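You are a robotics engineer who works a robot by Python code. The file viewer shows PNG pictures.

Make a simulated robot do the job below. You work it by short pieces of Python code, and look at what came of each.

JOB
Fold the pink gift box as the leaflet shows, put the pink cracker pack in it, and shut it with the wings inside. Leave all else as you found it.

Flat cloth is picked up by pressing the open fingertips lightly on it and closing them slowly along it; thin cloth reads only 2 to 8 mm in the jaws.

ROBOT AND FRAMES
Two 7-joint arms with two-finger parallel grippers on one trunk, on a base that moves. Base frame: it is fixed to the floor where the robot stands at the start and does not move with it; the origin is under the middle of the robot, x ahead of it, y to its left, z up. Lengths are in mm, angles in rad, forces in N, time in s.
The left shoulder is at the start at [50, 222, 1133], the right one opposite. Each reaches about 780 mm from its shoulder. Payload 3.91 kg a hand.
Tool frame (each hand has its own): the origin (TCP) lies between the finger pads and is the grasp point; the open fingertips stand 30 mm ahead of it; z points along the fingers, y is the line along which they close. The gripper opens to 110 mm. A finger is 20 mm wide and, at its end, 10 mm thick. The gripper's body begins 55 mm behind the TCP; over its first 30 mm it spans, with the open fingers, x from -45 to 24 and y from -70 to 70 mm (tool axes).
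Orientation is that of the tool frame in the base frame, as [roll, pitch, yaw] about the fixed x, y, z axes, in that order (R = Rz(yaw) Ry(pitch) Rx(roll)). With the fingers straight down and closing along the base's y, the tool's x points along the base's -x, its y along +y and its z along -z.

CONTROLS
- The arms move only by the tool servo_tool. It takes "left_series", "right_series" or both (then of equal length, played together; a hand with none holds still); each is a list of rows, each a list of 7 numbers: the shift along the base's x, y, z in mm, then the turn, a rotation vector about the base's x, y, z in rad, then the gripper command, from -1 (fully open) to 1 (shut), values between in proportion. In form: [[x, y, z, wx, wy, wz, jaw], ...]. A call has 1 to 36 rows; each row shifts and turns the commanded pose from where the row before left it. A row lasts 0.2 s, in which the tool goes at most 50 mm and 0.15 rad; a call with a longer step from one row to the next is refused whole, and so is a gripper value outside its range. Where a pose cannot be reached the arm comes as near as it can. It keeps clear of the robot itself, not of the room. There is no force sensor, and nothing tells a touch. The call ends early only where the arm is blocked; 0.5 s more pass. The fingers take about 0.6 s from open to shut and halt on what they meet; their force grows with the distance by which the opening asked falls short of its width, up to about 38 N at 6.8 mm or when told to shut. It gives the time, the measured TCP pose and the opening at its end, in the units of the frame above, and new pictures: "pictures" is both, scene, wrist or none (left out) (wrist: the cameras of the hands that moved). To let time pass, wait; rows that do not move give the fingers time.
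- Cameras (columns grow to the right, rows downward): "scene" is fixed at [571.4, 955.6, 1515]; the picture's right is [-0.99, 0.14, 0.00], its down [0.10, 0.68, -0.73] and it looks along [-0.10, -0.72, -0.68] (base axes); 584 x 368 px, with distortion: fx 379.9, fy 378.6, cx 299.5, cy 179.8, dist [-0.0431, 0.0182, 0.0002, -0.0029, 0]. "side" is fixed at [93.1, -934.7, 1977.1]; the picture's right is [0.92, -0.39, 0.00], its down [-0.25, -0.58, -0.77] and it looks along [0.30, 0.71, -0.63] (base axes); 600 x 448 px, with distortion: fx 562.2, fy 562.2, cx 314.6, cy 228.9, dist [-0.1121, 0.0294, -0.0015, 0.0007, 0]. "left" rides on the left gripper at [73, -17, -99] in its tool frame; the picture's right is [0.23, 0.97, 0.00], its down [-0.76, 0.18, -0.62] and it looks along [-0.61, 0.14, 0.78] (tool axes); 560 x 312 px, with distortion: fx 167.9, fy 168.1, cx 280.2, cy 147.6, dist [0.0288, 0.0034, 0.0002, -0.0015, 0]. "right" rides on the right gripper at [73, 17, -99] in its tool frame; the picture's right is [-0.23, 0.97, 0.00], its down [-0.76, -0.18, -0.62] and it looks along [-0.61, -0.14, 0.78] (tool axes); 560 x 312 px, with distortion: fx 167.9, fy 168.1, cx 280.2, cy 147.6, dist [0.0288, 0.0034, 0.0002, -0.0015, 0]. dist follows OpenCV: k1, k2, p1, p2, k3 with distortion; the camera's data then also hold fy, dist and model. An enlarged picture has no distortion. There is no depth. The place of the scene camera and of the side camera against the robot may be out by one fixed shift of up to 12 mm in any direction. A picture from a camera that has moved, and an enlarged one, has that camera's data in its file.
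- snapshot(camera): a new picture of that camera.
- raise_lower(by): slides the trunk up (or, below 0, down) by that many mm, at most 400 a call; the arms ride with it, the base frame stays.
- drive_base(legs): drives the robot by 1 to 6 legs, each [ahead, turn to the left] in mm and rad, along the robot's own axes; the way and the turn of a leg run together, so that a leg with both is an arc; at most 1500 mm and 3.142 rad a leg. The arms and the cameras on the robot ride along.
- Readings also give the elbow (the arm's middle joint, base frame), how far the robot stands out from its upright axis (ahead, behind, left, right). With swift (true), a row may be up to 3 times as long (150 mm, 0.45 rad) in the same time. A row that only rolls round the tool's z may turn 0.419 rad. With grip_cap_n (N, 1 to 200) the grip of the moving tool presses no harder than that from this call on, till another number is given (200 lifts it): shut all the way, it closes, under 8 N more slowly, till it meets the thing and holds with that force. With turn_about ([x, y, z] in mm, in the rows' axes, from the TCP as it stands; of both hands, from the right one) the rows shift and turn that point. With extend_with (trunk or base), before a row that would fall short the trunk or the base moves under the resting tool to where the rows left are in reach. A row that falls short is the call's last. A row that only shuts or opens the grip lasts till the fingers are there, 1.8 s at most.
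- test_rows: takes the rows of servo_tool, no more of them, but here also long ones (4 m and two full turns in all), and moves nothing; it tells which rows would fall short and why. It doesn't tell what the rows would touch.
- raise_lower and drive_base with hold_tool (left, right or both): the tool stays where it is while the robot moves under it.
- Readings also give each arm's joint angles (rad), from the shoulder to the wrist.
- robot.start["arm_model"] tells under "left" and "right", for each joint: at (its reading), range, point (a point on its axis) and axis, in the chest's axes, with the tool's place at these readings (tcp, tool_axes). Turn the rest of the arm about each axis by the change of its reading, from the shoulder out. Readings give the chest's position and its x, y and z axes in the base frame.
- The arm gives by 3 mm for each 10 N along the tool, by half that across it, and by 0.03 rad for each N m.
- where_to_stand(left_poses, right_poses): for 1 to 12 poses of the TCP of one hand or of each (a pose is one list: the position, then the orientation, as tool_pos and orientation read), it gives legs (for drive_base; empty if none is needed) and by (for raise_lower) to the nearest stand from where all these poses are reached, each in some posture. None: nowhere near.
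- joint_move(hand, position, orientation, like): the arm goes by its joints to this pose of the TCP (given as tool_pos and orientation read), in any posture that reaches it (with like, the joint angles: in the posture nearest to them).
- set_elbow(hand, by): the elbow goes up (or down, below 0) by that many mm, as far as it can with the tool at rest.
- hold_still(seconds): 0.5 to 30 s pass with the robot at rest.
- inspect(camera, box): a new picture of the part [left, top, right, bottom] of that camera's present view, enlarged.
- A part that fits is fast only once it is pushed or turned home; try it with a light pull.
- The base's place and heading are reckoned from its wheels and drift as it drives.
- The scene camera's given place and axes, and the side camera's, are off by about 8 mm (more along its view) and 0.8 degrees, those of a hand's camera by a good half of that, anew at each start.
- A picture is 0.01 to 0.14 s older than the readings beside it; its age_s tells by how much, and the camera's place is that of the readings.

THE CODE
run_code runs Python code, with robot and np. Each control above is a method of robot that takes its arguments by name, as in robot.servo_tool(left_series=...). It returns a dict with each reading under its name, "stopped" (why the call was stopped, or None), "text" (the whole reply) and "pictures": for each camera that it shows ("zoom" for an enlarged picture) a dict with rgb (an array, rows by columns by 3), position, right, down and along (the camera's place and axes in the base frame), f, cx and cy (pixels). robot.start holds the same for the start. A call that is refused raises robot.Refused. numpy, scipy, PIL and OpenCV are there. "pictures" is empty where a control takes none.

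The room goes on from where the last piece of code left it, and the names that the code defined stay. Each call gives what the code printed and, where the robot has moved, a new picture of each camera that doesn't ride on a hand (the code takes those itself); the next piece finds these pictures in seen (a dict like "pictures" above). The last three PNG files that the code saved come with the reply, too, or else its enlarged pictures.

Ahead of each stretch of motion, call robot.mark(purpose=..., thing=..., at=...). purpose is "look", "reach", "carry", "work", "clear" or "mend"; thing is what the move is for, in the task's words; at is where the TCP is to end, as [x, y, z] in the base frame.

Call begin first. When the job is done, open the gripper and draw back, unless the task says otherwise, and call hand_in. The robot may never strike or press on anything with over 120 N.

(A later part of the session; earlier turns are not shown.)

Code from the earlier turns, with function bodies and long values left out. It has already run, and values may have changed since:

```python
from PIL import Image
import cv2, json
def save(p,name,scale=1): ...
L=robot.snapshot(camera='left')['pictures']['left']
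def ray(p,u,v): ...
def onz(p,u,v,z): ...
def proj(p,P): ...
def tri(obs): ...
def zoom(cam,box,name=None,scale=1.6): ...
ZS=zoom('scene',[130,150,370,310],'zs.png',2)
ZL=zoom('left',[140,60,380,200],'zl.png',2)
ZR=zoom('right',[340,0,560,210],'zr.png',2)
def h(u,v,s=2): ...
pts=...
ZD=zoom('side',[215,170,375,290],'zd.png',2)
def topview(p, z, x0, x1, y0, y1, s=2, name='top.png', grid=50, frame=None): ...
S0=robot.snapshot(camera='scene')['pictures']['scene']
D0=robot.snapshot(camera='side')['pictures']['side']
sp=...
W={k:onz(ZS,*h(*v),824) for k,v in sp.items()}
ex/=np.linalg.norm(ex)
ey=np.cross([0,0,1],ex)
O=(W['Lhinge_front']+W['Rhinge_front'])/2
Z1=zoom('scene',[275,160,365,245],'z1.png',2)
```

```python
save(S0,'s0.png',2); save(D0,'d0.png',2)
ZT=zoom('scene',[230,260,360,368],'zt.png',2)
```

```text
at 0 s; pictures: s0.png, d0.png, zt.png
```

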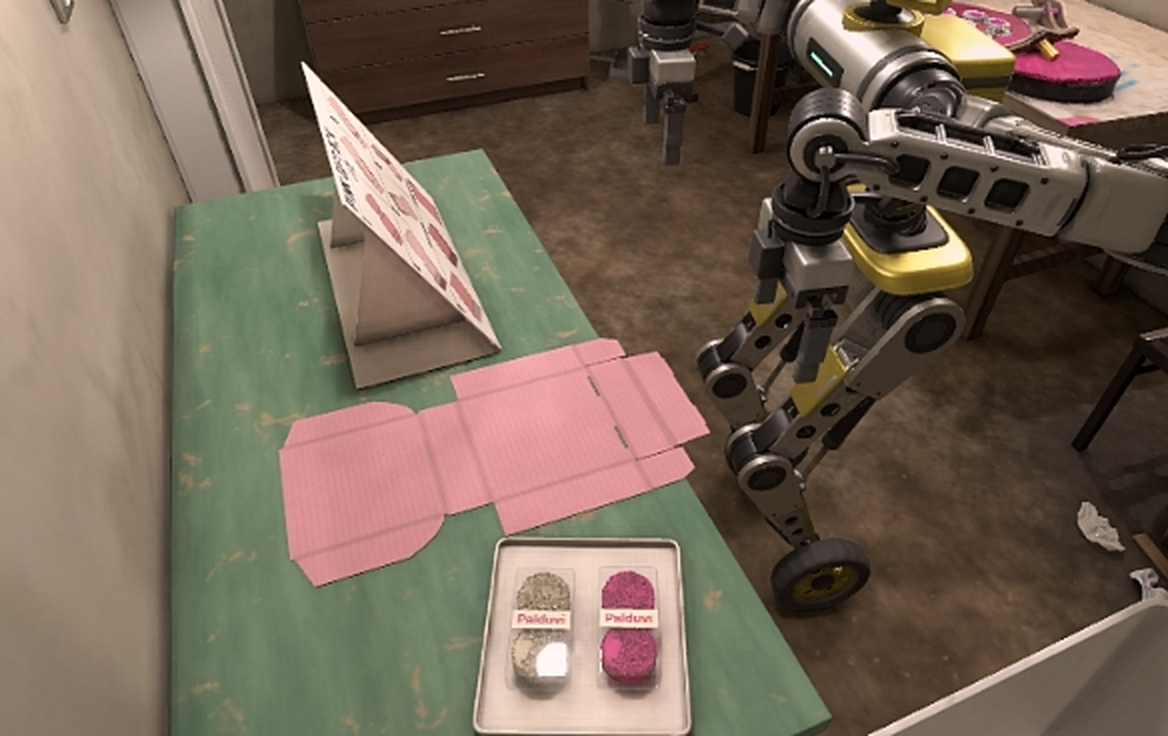

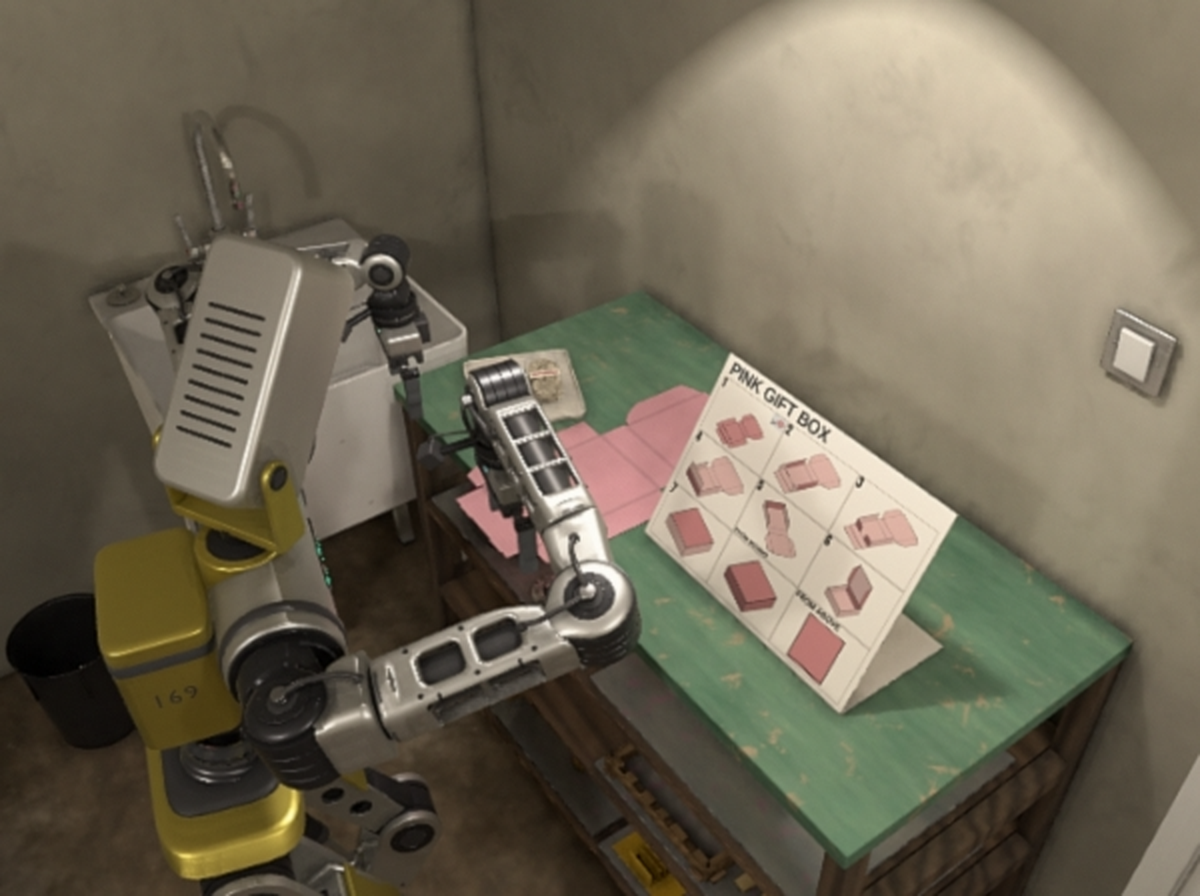

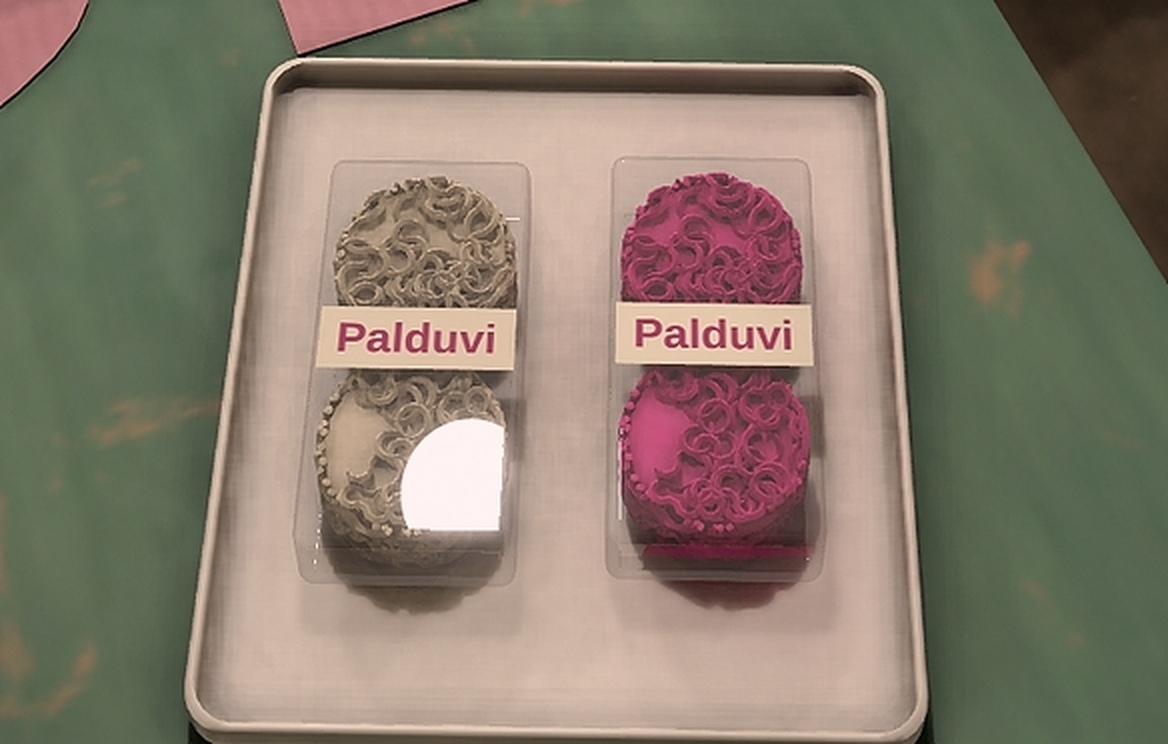

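```python
G1=zoom('scene',[355,75,465,200],'g1.png',2)
G2=zoom('scene',[285,0,395,90],'g2.png',2)
G3=zoom('side',[195,195,305,300],'g3.png',2)
def B(P): 
    P=np.array(P); return np.array([(P-O)@ex,(P-O)@ey,P[2]-824])
for k,(a,b) in {'leaf_topL':((343,204),(731,352)),'leaf_topR':((302,62),(957,514)),'leaf_botL':((499,349),(645,530)),'tablecornerL':((831,718),(395,391)),'tablecornerR':((483,149),(848,861)),'rknee':((728,385),(408,833))}.items():
    X,e=tri([(S0,*h(*a)),(D0,*h(*b))]); print(k,X,e,B(X))
X,e=tri([(L,*h(830,357)),(D0,*h(465,332))]); print('sink corner',X,e,B(X))
for q in [(870,735),(1160,603)]: print(onz(S0,*h(*q),X[2]),B(onz(S0,*h(*q),X[2])))
print('wheel',onz(S0,*h(822,582),100))
```

```text
leaf_topL [ 740.1  227.4 1089.7] [0.0, 0.0] [ 245.5 -148.6  265.7]
leaf_topR [ 837.8 -179.8 1087.5] [2.6, 2.6] [ 249.4 -567.3  263.5]
leaf_botL [595.9 191.7 830.6] [1.4, 1.4] [  97.  -151.     6.6]
tablecornerL [331.3 713.9 814.7] [6.6, 6.6] [-43.6 417.3  -9.3]
tablecornerR [ 596.8 -399.6  817.7] [5.1, 5.1] [ -34.8 -727.4   -6.3]
rknee [170.8  15.8 528.6] [25.8, 25.8] [-356.7 -226.9 -295.4]
sink corner [514.4 880.3 801.2] [7.8, 7.8] [172.2 538.4 -22.8]
[290.  730.8 801.2] [-80.1 443.1 -22.8]
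[-64.8 652.5 801.2] [-443.3  446.4  -22.8]
wheel [ -7.9 199.1 100. ]
at 0 s; pictures: g1.png, g2.png, g3.png
```

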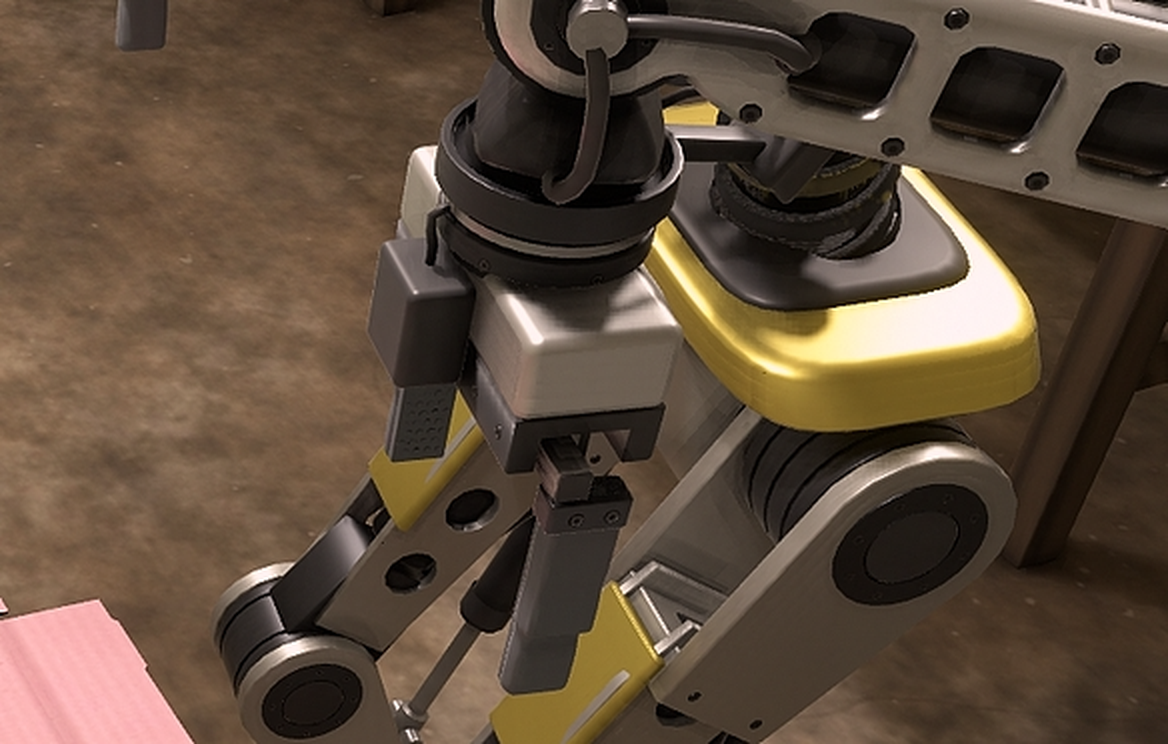

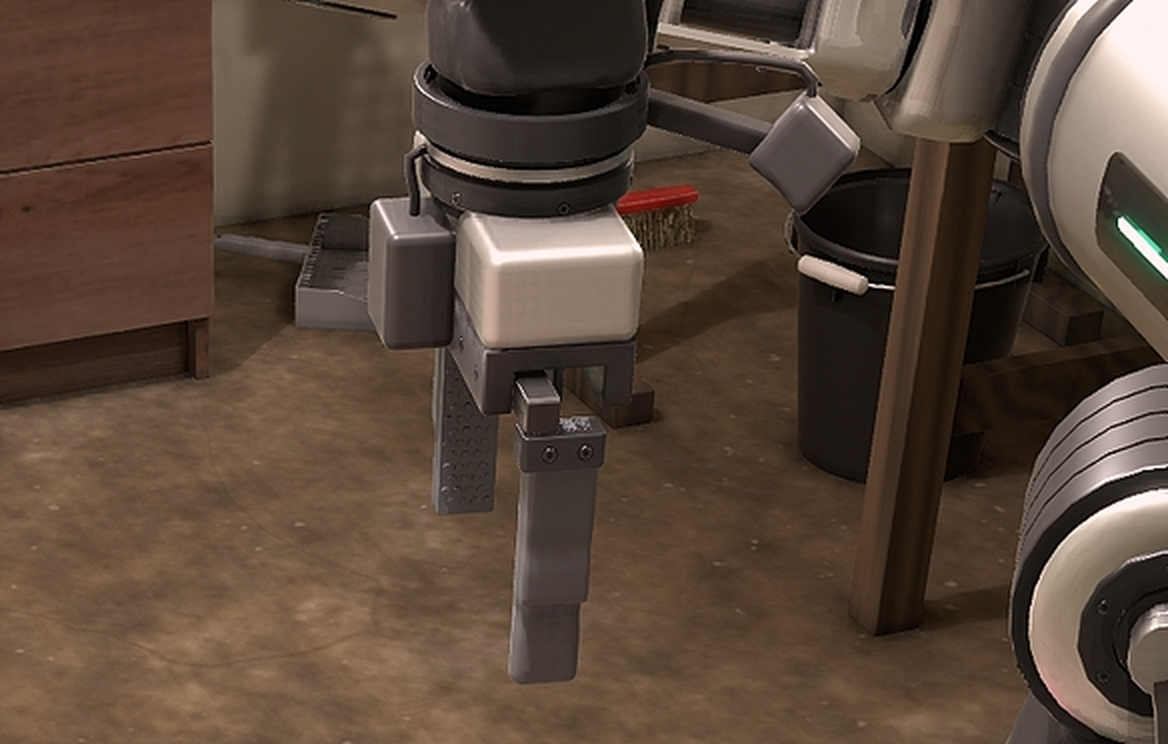

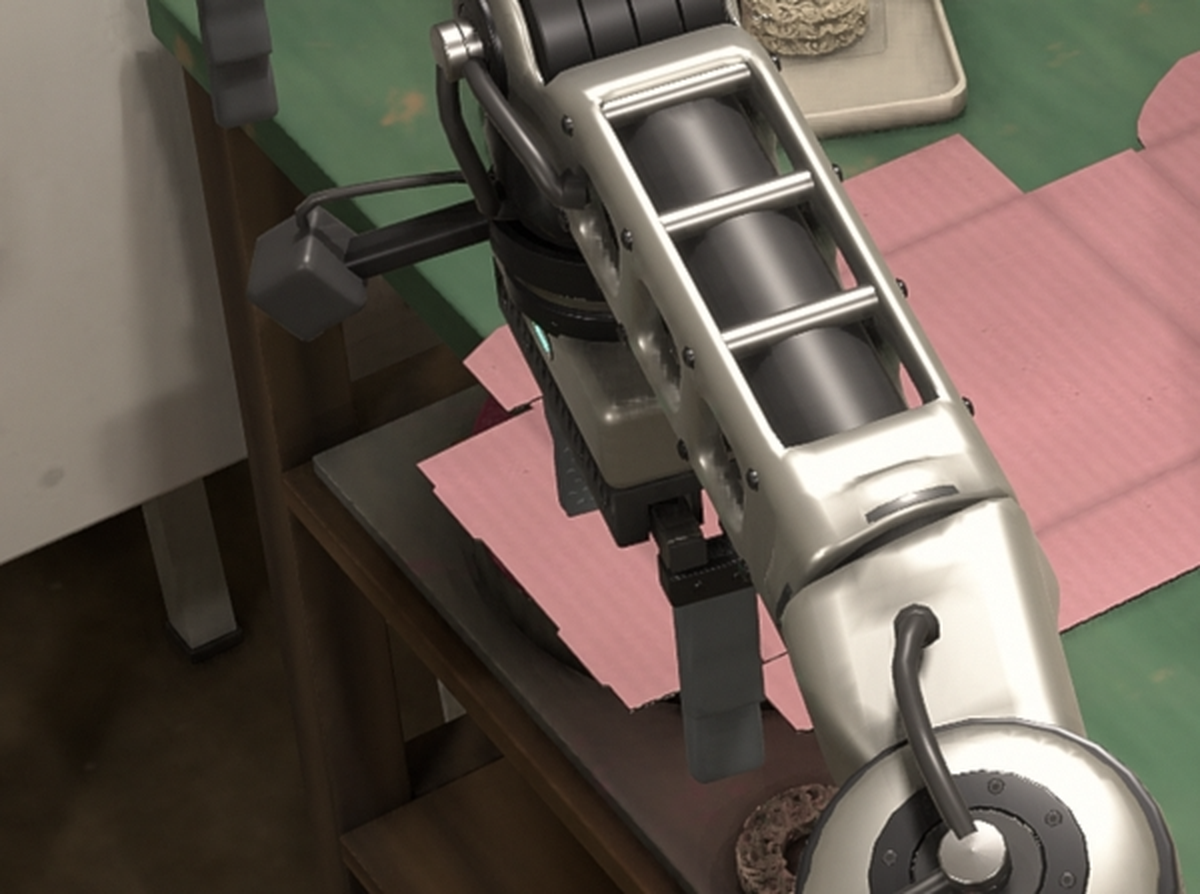

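```python
from scipy.spatial.transform import Rotation as Rot
from scipy.optimize import least_squares
def ony(p,u,v,y):
    o,d=ray(p,u,v); return o+d*(y-o[1])/d[1]
for y in (140,170,200): print('lknee',ony(S0,*h(765,474),y),'hip',ony(S0,*h(933,327),y),'rknee(side)',ony(D0,*h(408,833),-y))
def plane(p,a,b):
    o,d1=ray(p,*h(*a)); _,d2=ray(p,*h(*b)); n=np.cross(d1,d2); return n/np.linalg.norm(n),o
n1,o1=plane(S0,(870,735),(1160,603))
for q in [(465,352),(330,380)]:
    o,d=ray(D0,*h(*q)); X=o+d*((o1-o)@n1)/(d@n1); print('sink rim',X,B(X))
AM=robot.start['arm_model']
def fk(side,q):
    m=AM[side]; Rm=np.eye(3); t=np.zeros(3); pts=[]
    for i in range(7):
        a=np.array(m['axis'][i]); p=np.array(m['point'][i]); pts.append(Rm@p+t)
        Ri=Rot.from_rotvec(a/np.linalg.norm(a)*(q[i]-m['at'][i])).as_matrix()
        t=Rm@(p-Ri@p)+t; Rm=Rm@Ri
    return Rm@np.array(m['tcp'])+t, Rm@np.array(m['tool_axes']).T, np.array(pts)
print(fk('left',robot.start['left_joint angles'])[:2])
print(robot.start['text'])
```

```text
lknee [147.9 140.  416.8] hip [-76.9 140.  744.8] rknee(side) [ 137.  -140.   776.9]
lknee [163.5 170.  457.2] hip [-53.  170.  773.1] rknee(side) [ 135.4 -170.   822.2]
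lknee [179.1 200.  497.6] hip [-29.2 200.  801.4] rknee(side) [ 133.7 -200.   867.5]
sink rim [486.4 777.6 816.2] [121.9 444.6  -7.8]
sink rim [231.2 730.1 855. ] [-137.5  455.5   31. ]
(array([297.3, 416. , -77.2]), array([[-1., -0., -0.],
       [-0.,  1., -0.],
       [ 0., -0., -1.]]))
t: 0.0
left_tool_pos: [297.8, 415.5, 1056.2]
left_orientation: [3.141, 0.0, 3.141]
left_opening: 110.0
left_joint angles: [0.562, 1.833, -0.307, 2.068, 1.897, -1.696, 0.407]
left_elbow: [26.5, 511.2, 1203.8]
right_tool_pos: [338.6, 35.2, 1081.4]
right_orientation: [-3.141, 0.0, -3.141]
right_opening: 110.0
right_joint angles: [1.756, 0.134, -1.295, 1.726, -1.337, 1.833, -1.494]
right_elbow: [341.4, -245.0, 1193.7]
trunk travel left (down, up): [-375.0, 107.0]
robot x, y, heading: [-1.6, -0.1, -0.002]
stands out: [403.0, 293.0, 578.0, 297.0]
chest position: [-0.1, -0.9, 1132.4]
chest axes: [[1.0, 0.0, 0.0], [0.0, 1.0, 0.0], [0.0, 0.0, 1.0]]
at 0 s; pictures: none, as the robot has not moved
```

```python
def Rof(o): return Rot.from_euler('xyz',o).as_matrix()
st0=robot.start
def overlay(p,pts,name,scale=2,lines=None,col=(0,255,0)):
    im=cv2.resize(p['rgb'],None,fx=scale,fy=scale,interpolation=cv2.INTER_CUBIC)
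    if pts is not None and len(pts):
        for q in proj(p,pts):
            q=(q+.5)*scale-.5
            if abs(q).max()<5000: cv2.drawMarker(im,(int(round(q[0])),int(round(q[1]))),col,cv2.MARKER_CROSS,9,1)
    for ln in (lines or []):
        q=(proj(p,ln)+.5)*scale-.5
        if abs(q).max()<20000: cv2.polylines(im,[np.round(q*16).astype(np.int32)],False,col,1,cv2.LINE_AA,4)
    if name: Image.fromarray(im).save(name)
    return im
def fingerpts(st,side):
    R=Rof(st[side+'_orientation']); t=np.array(st[side+'_tool_pos']); w=st[side+'_opening']/2
    return np.array([t+R@np.array([x,s*y,30]) for s in(-1,1) for x in(-10,10) for y in (w,w+10)])
FL1=zoom('left',[175,75,245,135]); FL2=zoom('left',[325,105,395,165]); FR1=zoom('right',[180,115,250,175]); FR2=zoom('right',[315,90,385,150])
a=[overlay(p,fingerpts(st0,s),None,2) for p,s in((FL1,'left'),(FL2,'left'),(FR1,'right'),(FR2,'right'))]
Image.fromarray(np.vstack(a[:2])).save('fl.png'); Image.fromarray(np.vstack(a[2:])).save('fr.png')
a=[overlay(G1,fingerpts(st0,'left'),None,2),overlay(G2,fingerpts(st0,'right'),None,2)]
Image.fromarray(np.vstack(a)).save('fs.png')
```

```text
at 0 s; pictures: fl.png, fr.png, fs.png
```

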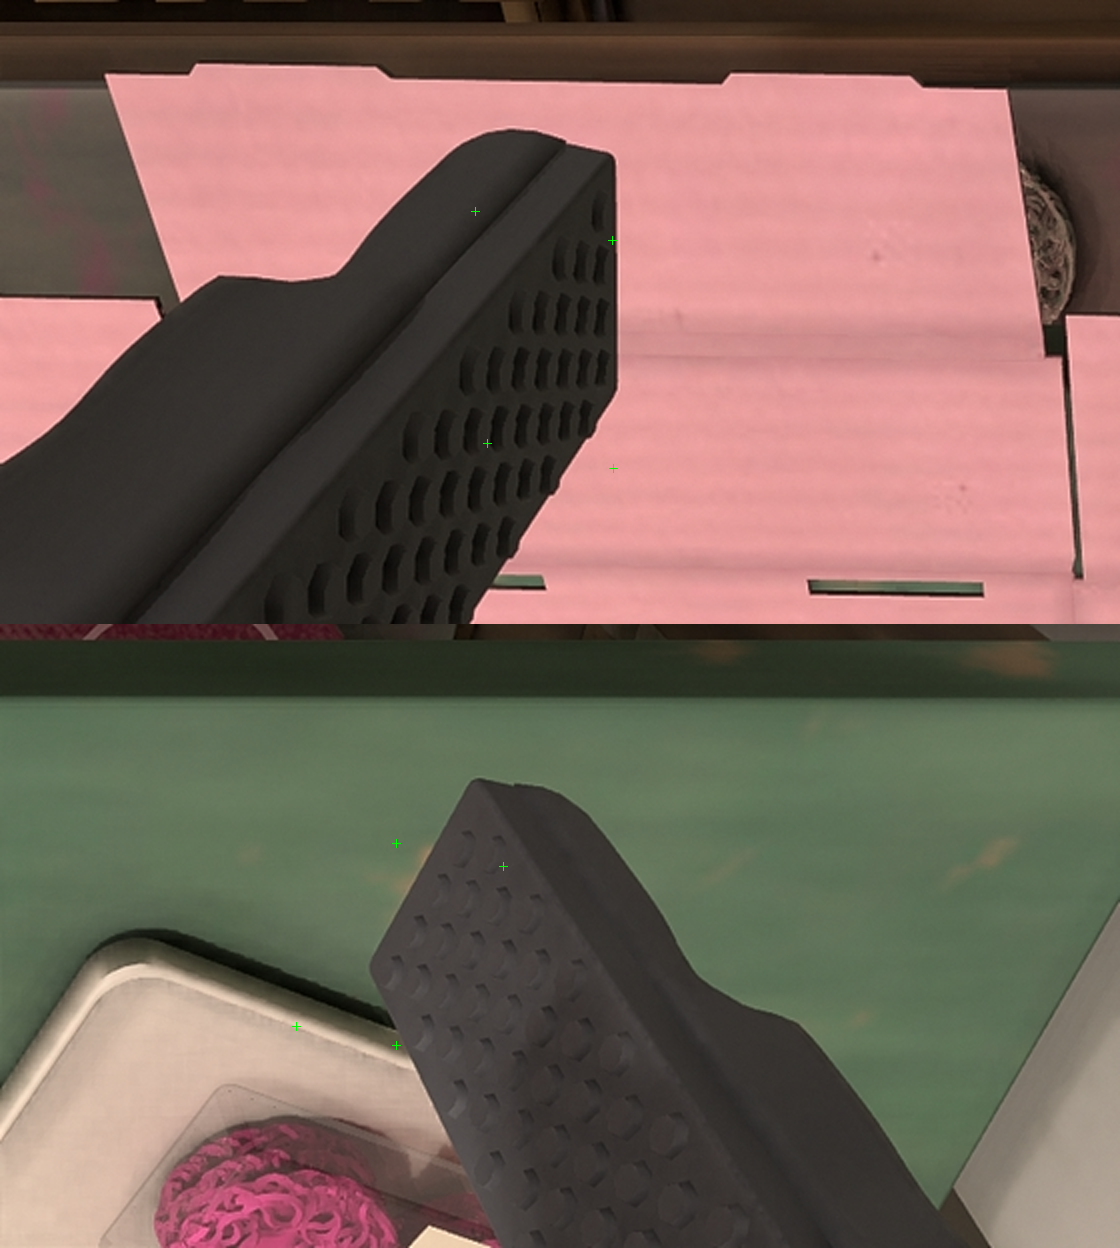

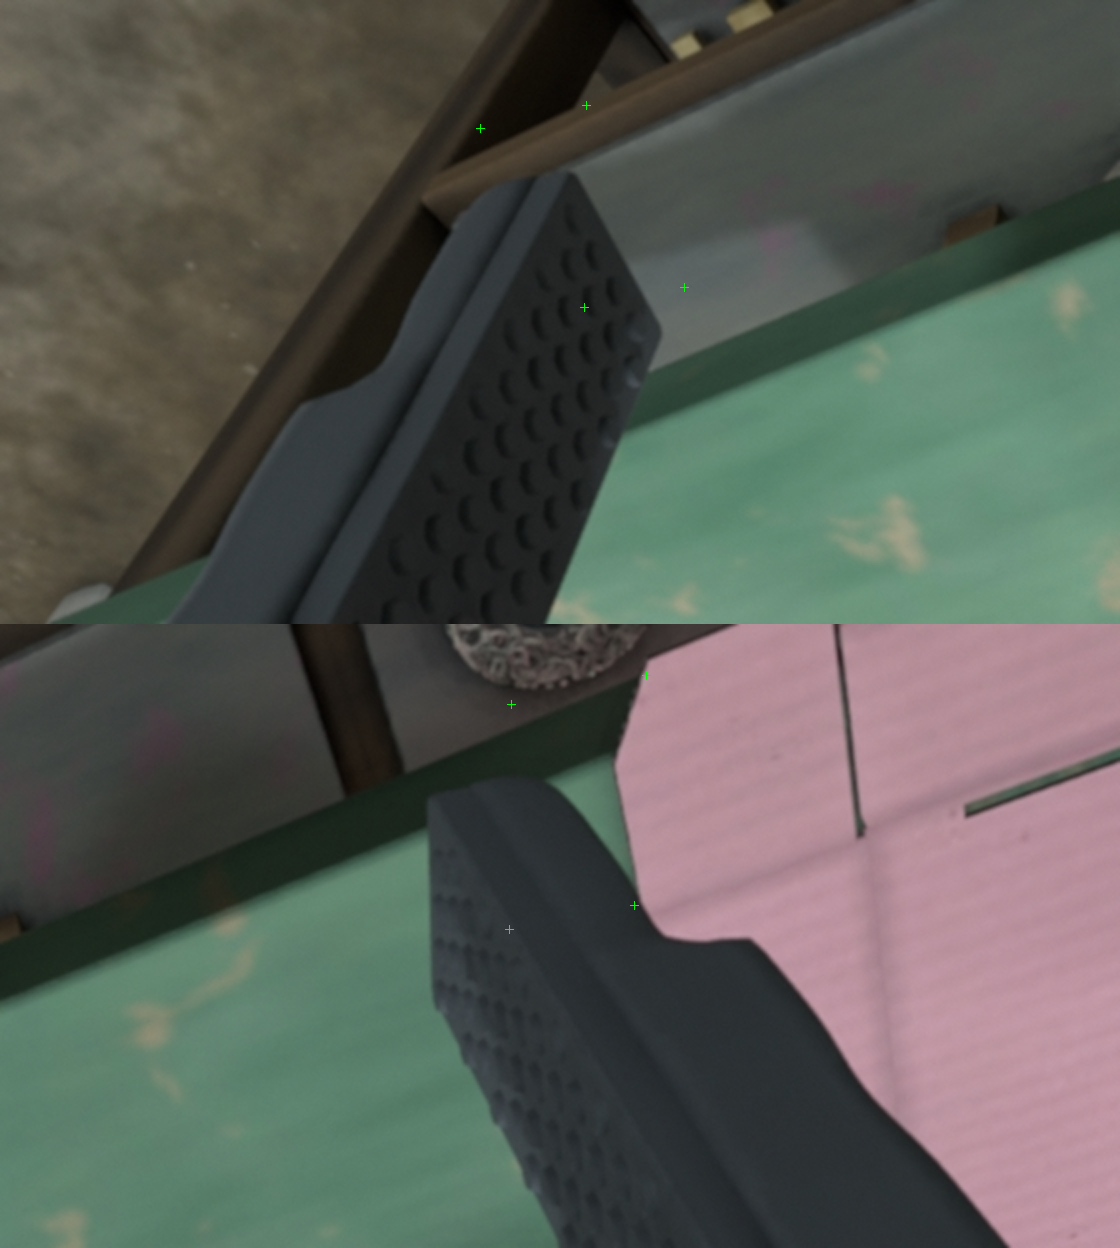

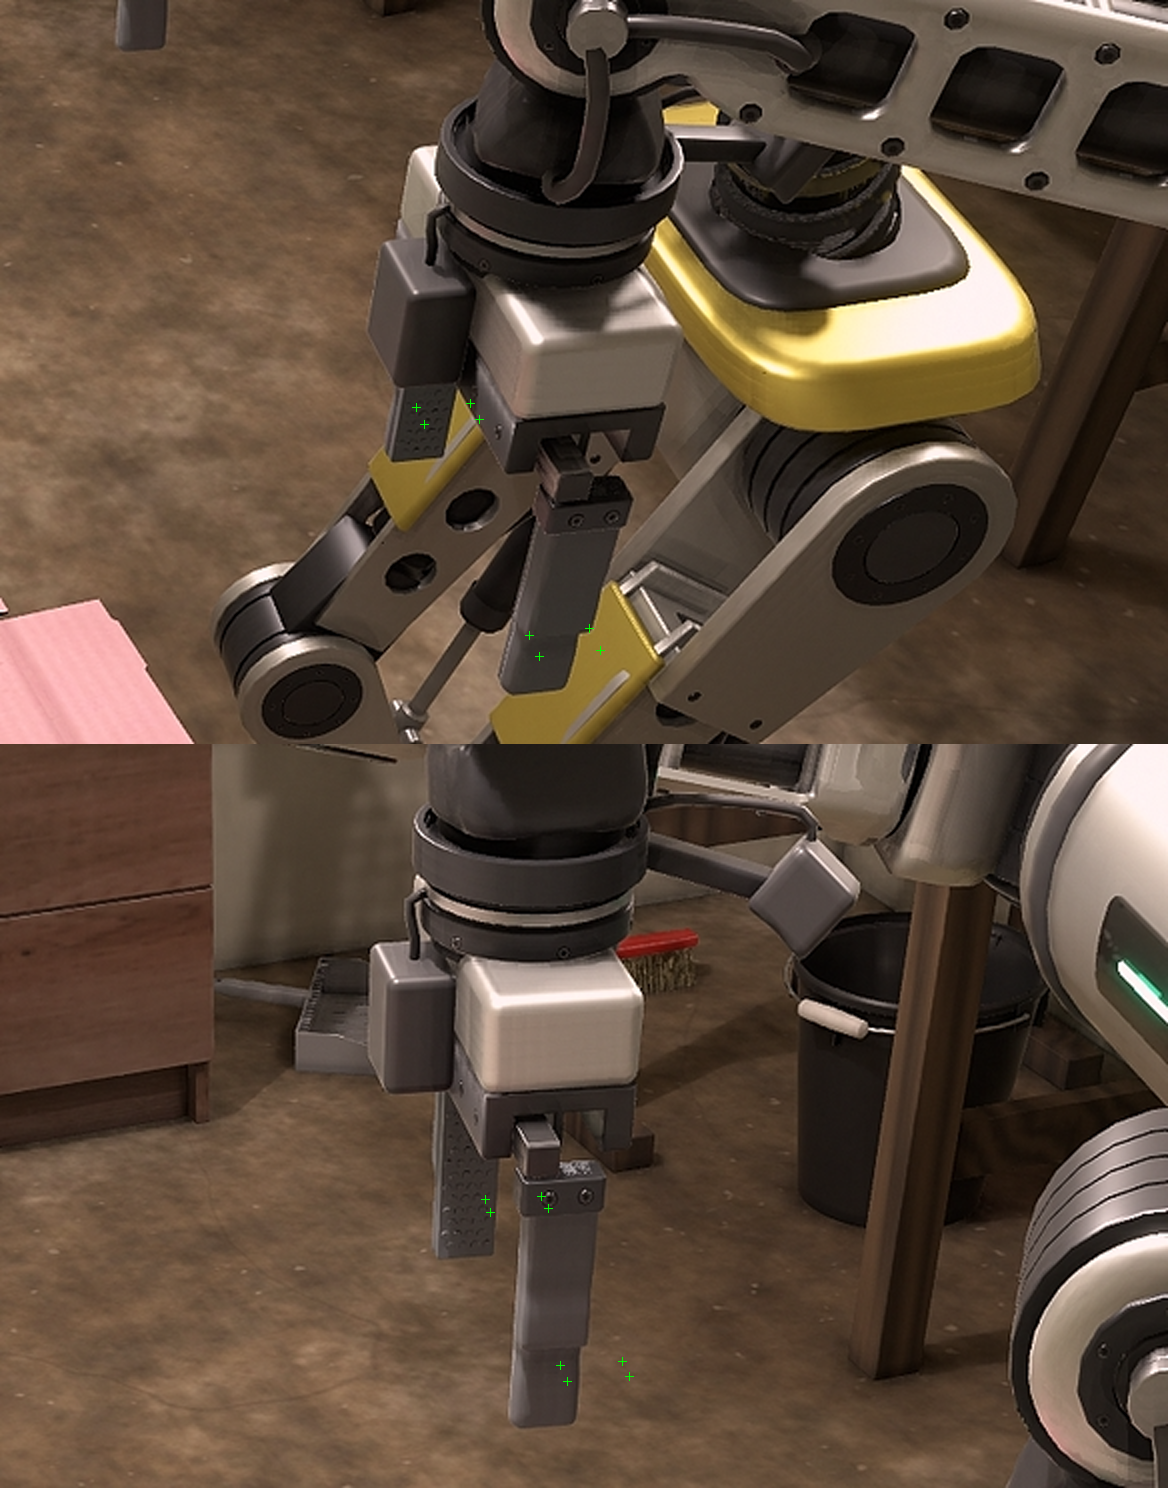

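```python
CAMS=['scene','side','left','right']
CAL={c:np.zeros(6) for c in CAMS}
def corr(p,cam,cal=None,drift=None):
    d=(cal or CAL)[cam]
    Rc=np.array([p['right'],p['down'],p['along']]).T
    q=dict(p); pos=np.array(p['position'])+Rc@d[:3]; R2=Rc@Rot.from_rotvec(d[3:]).as_matrix()
    if cam in('scene','side') and drift is not None:
        Rz=Rot.from_rotvec([0,0,drift[2]]).as_matrix(); c0=np.array([500,330,0.])
        pos=Rz@(pos-c0)+c0+np.array([drift[0],drift[1],0]); R2=Rz@R2
    q['position']=pos; q['right'],q['down'],q['along']=R2.T
    return q
def pj(p,P):
    P=np.atleast_2d(P)-p['position']; c=np.stack([P@p['right'],P@p['down'],P@p['along']],1)
    if p.get('dist') is not None: return proj(p,np.atleast_2d(P)+p['position'])
    return np.stack([p['f']*c[:,0]/c[:,2]+p['cx'],p['f']*c[:,1]/c[:,2]+p['cy']],1)
# symmetric template: name -> (key, sign)
TP={'inner':[-101,78],'earin':[-59,86.5],'eartip':[-59,120],'earch':[-40,131],'wallfo':[0,131],'hingef':[0,85.4],'wallro':[170,131],'hinger':[171,84],'back':[221.6,83.3],'lid':[388.4,80.3],'wingf':[368,121.5],'wing2':[271.6,121.5],'rim':[-51,81.5]}
NM={'A':('inner',1),'B':('inner',-1),'C':('earin',1),'F':('earin',-1),'Lear_tip2':('eartip',1),'Rear_tip2':('eartip',-1),'Lear_ch':('earch',1),'Rear_ch':('earch',-1),'Lwall_frontout':('wallfo',1),'Rwall_frontout':('wallfo',-1),'Lhinge_front':('hingef',1),'Rhinge_front':('hingef',-1),'G':('wallro',1),'Rwall_rearout':('wallro',-1),'H':('hinger',1),'Rhinge_rear':('hinger',-1),'backL':('back',1),'backR':('back',-1),'lidL':('lid',1),'lidR':('lid',-1),'wingLf':('wingf',1),'wingRf':('wingf',-1),'wingL2':('wing2',1),'wingR2':('wing2',-1)}
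OB=[]  # (pic,cam,epoch,kind,spec,uv,sigma)
def addb(p,cam,ep,d,s=2,sig=0.7):
    for k,v in d.items():
        if k in NM: OB.append((p,cam,ep,'b',k,np.array(h(*v,s)),sig))
def addf(p,cam,ep,st,side,xyz,uv,s=2,sig=1.5):
    OB.append((p,cam,ep,'f',np.array(st[side+'_tool_pos'])+Rof(st[side+'_orientation'])@np.array(xyz),np.array(h(*uv,s)),sig))
addb(ZS,'scene',0,sp)
addb(ZD,'side',0,{'A':(104,594),'B':(292,807),'C':(183,545),'Lear_tip2':(145,505),'G':(579,304),'H':(637,355),'Rhinge_rear':(858,556),'backL':(733,317),'wingL2':(774,238),'wingLf':(940,168),'lidL':(1029,195)},sig=1)
addb(ZL,'left',0,{'A':(526,104),'B':(139,99),'C':(552,202),'Lear_tip2':(629,203),'Lear_ch':(650,243),'Lwall_frontout':(651,318),'Lhinge_front':(555,315),'F':(161,195),'Rear_tip2':(81,195),'Rear_ch':(80,232)})
addb(ZR,'right',0,{'A':(843,53),'B':(537,184),'C':(839,127),'Lear_tip2':(916,96),'Lear_ch':(925,122),'G':(843,394),'H':(773,414),'F':(532,253),'Rear_tip2':(478,272),'Rear_ch':(469,302),'Lhinge_front':(819,221),'Rhinge_front':(540,323),'wingL2':(801,481),'wingLf':(784,541)})
for p,c,y,a,b in[(FL1,'left',-55,(615,153),(617,390)),(FL2,'left',55,(476,152),(368,341)),(FR1,'right',-55,(571,169),(664,333)),(FR2,'right',55,(428,172),(434,379))]:
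    addf(p,c,0,st0,c,[10,y,30],a,sig=2.5); addf(p,c,0,st0,c,[-10,y,30],b,sig=2.5)
for p,c,s,y,a,b in[(G1,'scene','left',-55,(445,457),(392,461)),(G1,'scene','left',64,(568,688),(505,694)),(G2,'scene','right',-55,(494,511),(438,515)),(G2,'scene','right',64,(576,680),(511,684)),(G3,'side','right',-64,(693,786),(764,768)),(G3,'side','left',-64,(218,128),(277,115))]:
    addf(p,c,0,st0,s,[10,y,30],a,sig=2); addf(p,c,0,st0,s,[-10,y,30],b,sig=2)
keys=list(TP)
def unpack(x):
    cal={c:x[6*i:6*i+6]*np.array([1,1,1,.001,.001,.001]) for i,c in enumerate(CAMS)}
    pose=x[24:28]; dr=x[28:31]*np.array([1,1,.001]); tp={k:x[31+2*i:33+2*i] for i,k in enumerate(keys)}
    return cal,pose,dr,tp
def resid(x,verbose=False):
    cal,pose,dr,tp=unpack(x); r=[]
    a=pose[3]*.001; e1=np.array([np.cos(a),np.sin(a),0]); e2=np.array([-np.sin(a),np.cos(a),0])
    Rz=Rot.from_rotvec([0,0,dr[2]]).as_matrix(); c0=np.array([500,330,0.]); cache={}
    for p,cam,ep,kind,spec,uv,sig in OB:
        if (id(p)) not in cache: cache[id(p)]=corr(p,cam,cal,dr if ep else None)
        q=cache[id(p)]
        if kind=='b':
            k,s=NM[spec]; X=pose[:3]+tp[k][0]*e1+s*tp[k][1]*e2
            if ep: X=Rz@(X-c0)+c0+np.array([dr[0],dr[1],0])
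        else: X=spec
        e=pj(q,X)[0]-uv; r+=list(e/sig)
        if verbose and np.abs(e/sig).max()>verbose: print(cam,ep,kind,spec,e)
    for i,c in enumerate(CAMS):
        f=1 if i<2 else .6
        r+=list(x[6*i:6*i+3]/(8*f))+list(x[6*i+3:6*i+6]/(10*f))
    r+=list(x[28:31]/np.array([15,15,30]))
    r+=[tp['hingef'][0]*10]+[(tp[k][j]-TP[k][j])/5 for k in keys for j in(0,1)]
    return np.array(r)
x0=np.r_[np.zeros(24),O,226,0,0,0,np.array([TP[k] for k in keys],float).ravel()]
def solve(x0):
    s=least_squares(resid,x0,loss='soft_l1',f_scale=1.5); cal,pose,dr,tp=unpack(s.x)
    sd=np.sqrt(np.diag(np.linalg.inv(s.jac.T@s.jac)))
    print('cost',s.cost,len(s.fun)); print('pose',pose,sd[24:28],'drift',s.x[28:31],sd[28:31])
    for i,c in enumerate(CAMS): print(c,s.x[6*i:6*i+6],sd[6*i:6*i+6])
    print(tp); resid(s.x,1.8); return s.x
XS=solve(x0)
```

```text
cost 34.57887815864948 212
pose [454.9 315.  841.1 207.9] [0.8 0.6 0.8 1.9] drift [ 0.  0. -0.] [15. 15. 30.]
scene [ -2.3 -13.6  -2.9   1.7  15.8  11.3] [2.5 2.1 2.4 2.4 2.5 1.6]
side [-0.7 -6.1 -6.1  0.1 -6.8  4.8] [3.4 3.6 4.6 2.1 2.1 2.2]
left [ -1.7   5.2   7.9   5.2 -11.1   1.2] [0.5 0.6 0.5 3.3 2.7 2.1]
right [ 3.7 -5.2 -7.2 -2.5  2.1  1.5] [0.4 0.5 0.6 2.2 1.8 1.8]
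{'inner': array([-99.7,  77.9]), 'earin': array([-57.9,  85.6]), 'eartip': array([-58.4, 119.8]), 'earch': array([-39.5, 129.5]), 'wallfo': array([  0.2, 130.6]), 'hingef': array([ 0. , 84.7]), 'wallro': array([169.3, 130.3]), 'hinger': array([170.2,  83.6]), 'back': array([220.6,  82.6]), 'lid': array([386.2,  79.6]), 'wingf': array([366. , 120.7]), 'wing2': array([270.3, 120.6]), 'rim': array([-51. ,  81.5])}
at 0 s; pictures: none, as the robot has not moved
```

```python
CAL,pose,dr,tp=unpack(XS)
hd=pose[3]*.001; Dist=370
tgt=pose[:2]-Dist*np.array([np.cos(hd),np.sin(hd)])
x,y,h0=st0['robot x, y, heading']; th=1.40
A=np.array([[np.cos(th),np.sin(th)-np.sin(hd)],[np.sin(th),np.cos(hd)-np.cos(th)]])
s1,r_=np.linalg.solve(A,tgt-[x,y])
legs=[[0,th-h0],[float(s1),0],[float(r_*(th-hd)),float(hd-th)]]
print(tgt,legs)
robot.mark(purpose='reach',thing='pink gift box (stand square in front of the flat blank)',at=[300,630,1056])
st=robot.drive_base(legs=legs); print(st['text'])
```

```text
[ 92.8 238.6] [[0, 1.402], [173.88244431719463, 0], [99.28197864408624, -1.1921002140969503]]
t: 8.0
left_tool_pos: [289.4, 709.9, 1055.7]
left_orientation: [-3.14, 0.0, -2.928]
left_opening: 110.0
left_joint angles: [0.56, 1.831, -0.304, 2.068, 1.895, -1.698, 0.407]
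left_elbow: [10.2, 748.4, 1200.7]
right_tool_pos: [411.7, 346.0, 1082.4]
right_orientation: [-3.141, 0.0, -2.929]
right_opening: 110.0
right_joint angles: [1.754, 0.134, -1.295, 1.724, -1.337, 1.834, -1.496]
right_elbow: [470.7, 76.7, 1192.0]
trunk travel left (down, up): [-375.0, 107.0]
robot x, y, heading: [87.1, 242.8, 0.212]
stands out: [402.0, 293.0, 578.0, 297.0]
chest position: [86.1, 240.5, 1133.5]
chest axes: [[0.9774, 0.2116, 0.0003], [-0.2116, 0.9774, -0.0002], [-0.0003, 0.0002, 1.0]]
at 8 s; pictures: scene, side
```

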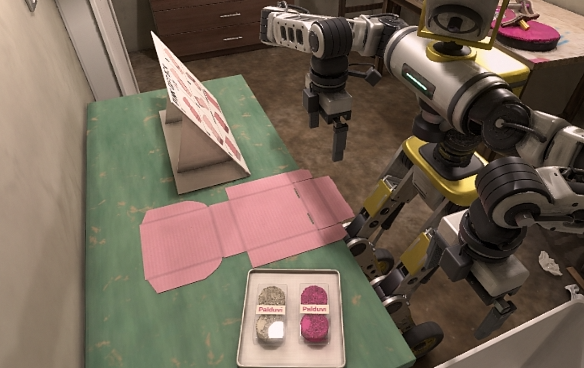

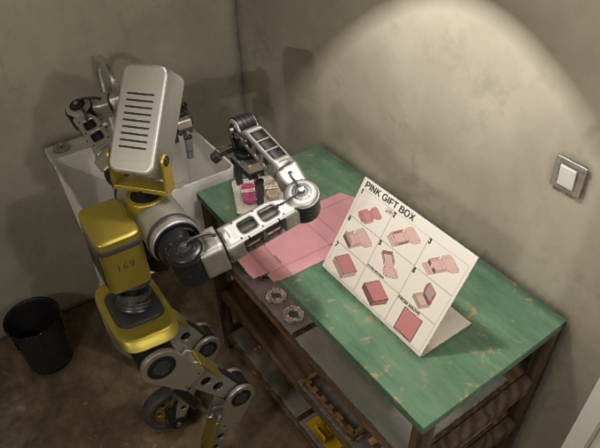

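```python
st1=st
ZL1=zoom('left',[0,60,200,220]); ZR1=zoom('right',[150,40,400,180])
G4=zoom('scene',[290,90,380,170]); G5=zoom('scene',[450,260,540,350])
G6=zoom('side',[160,110,280,220],'g6.png',2)
Image.fromarray(np.vstack([overlay(ZL1,None,None),overlay(ZR1,None,None)])).save('h1.png')
Image.fromarray(np.vstack([overlay(corr(G4,'scene'),fingerpts(st1,'right'),None),overlay(corr(G5,'scene'),fingerpts(st1,'left'),None)])).save('h2.png')
```

```text
at 8 s; pictures: g6.png, h1.png, h2.png
```

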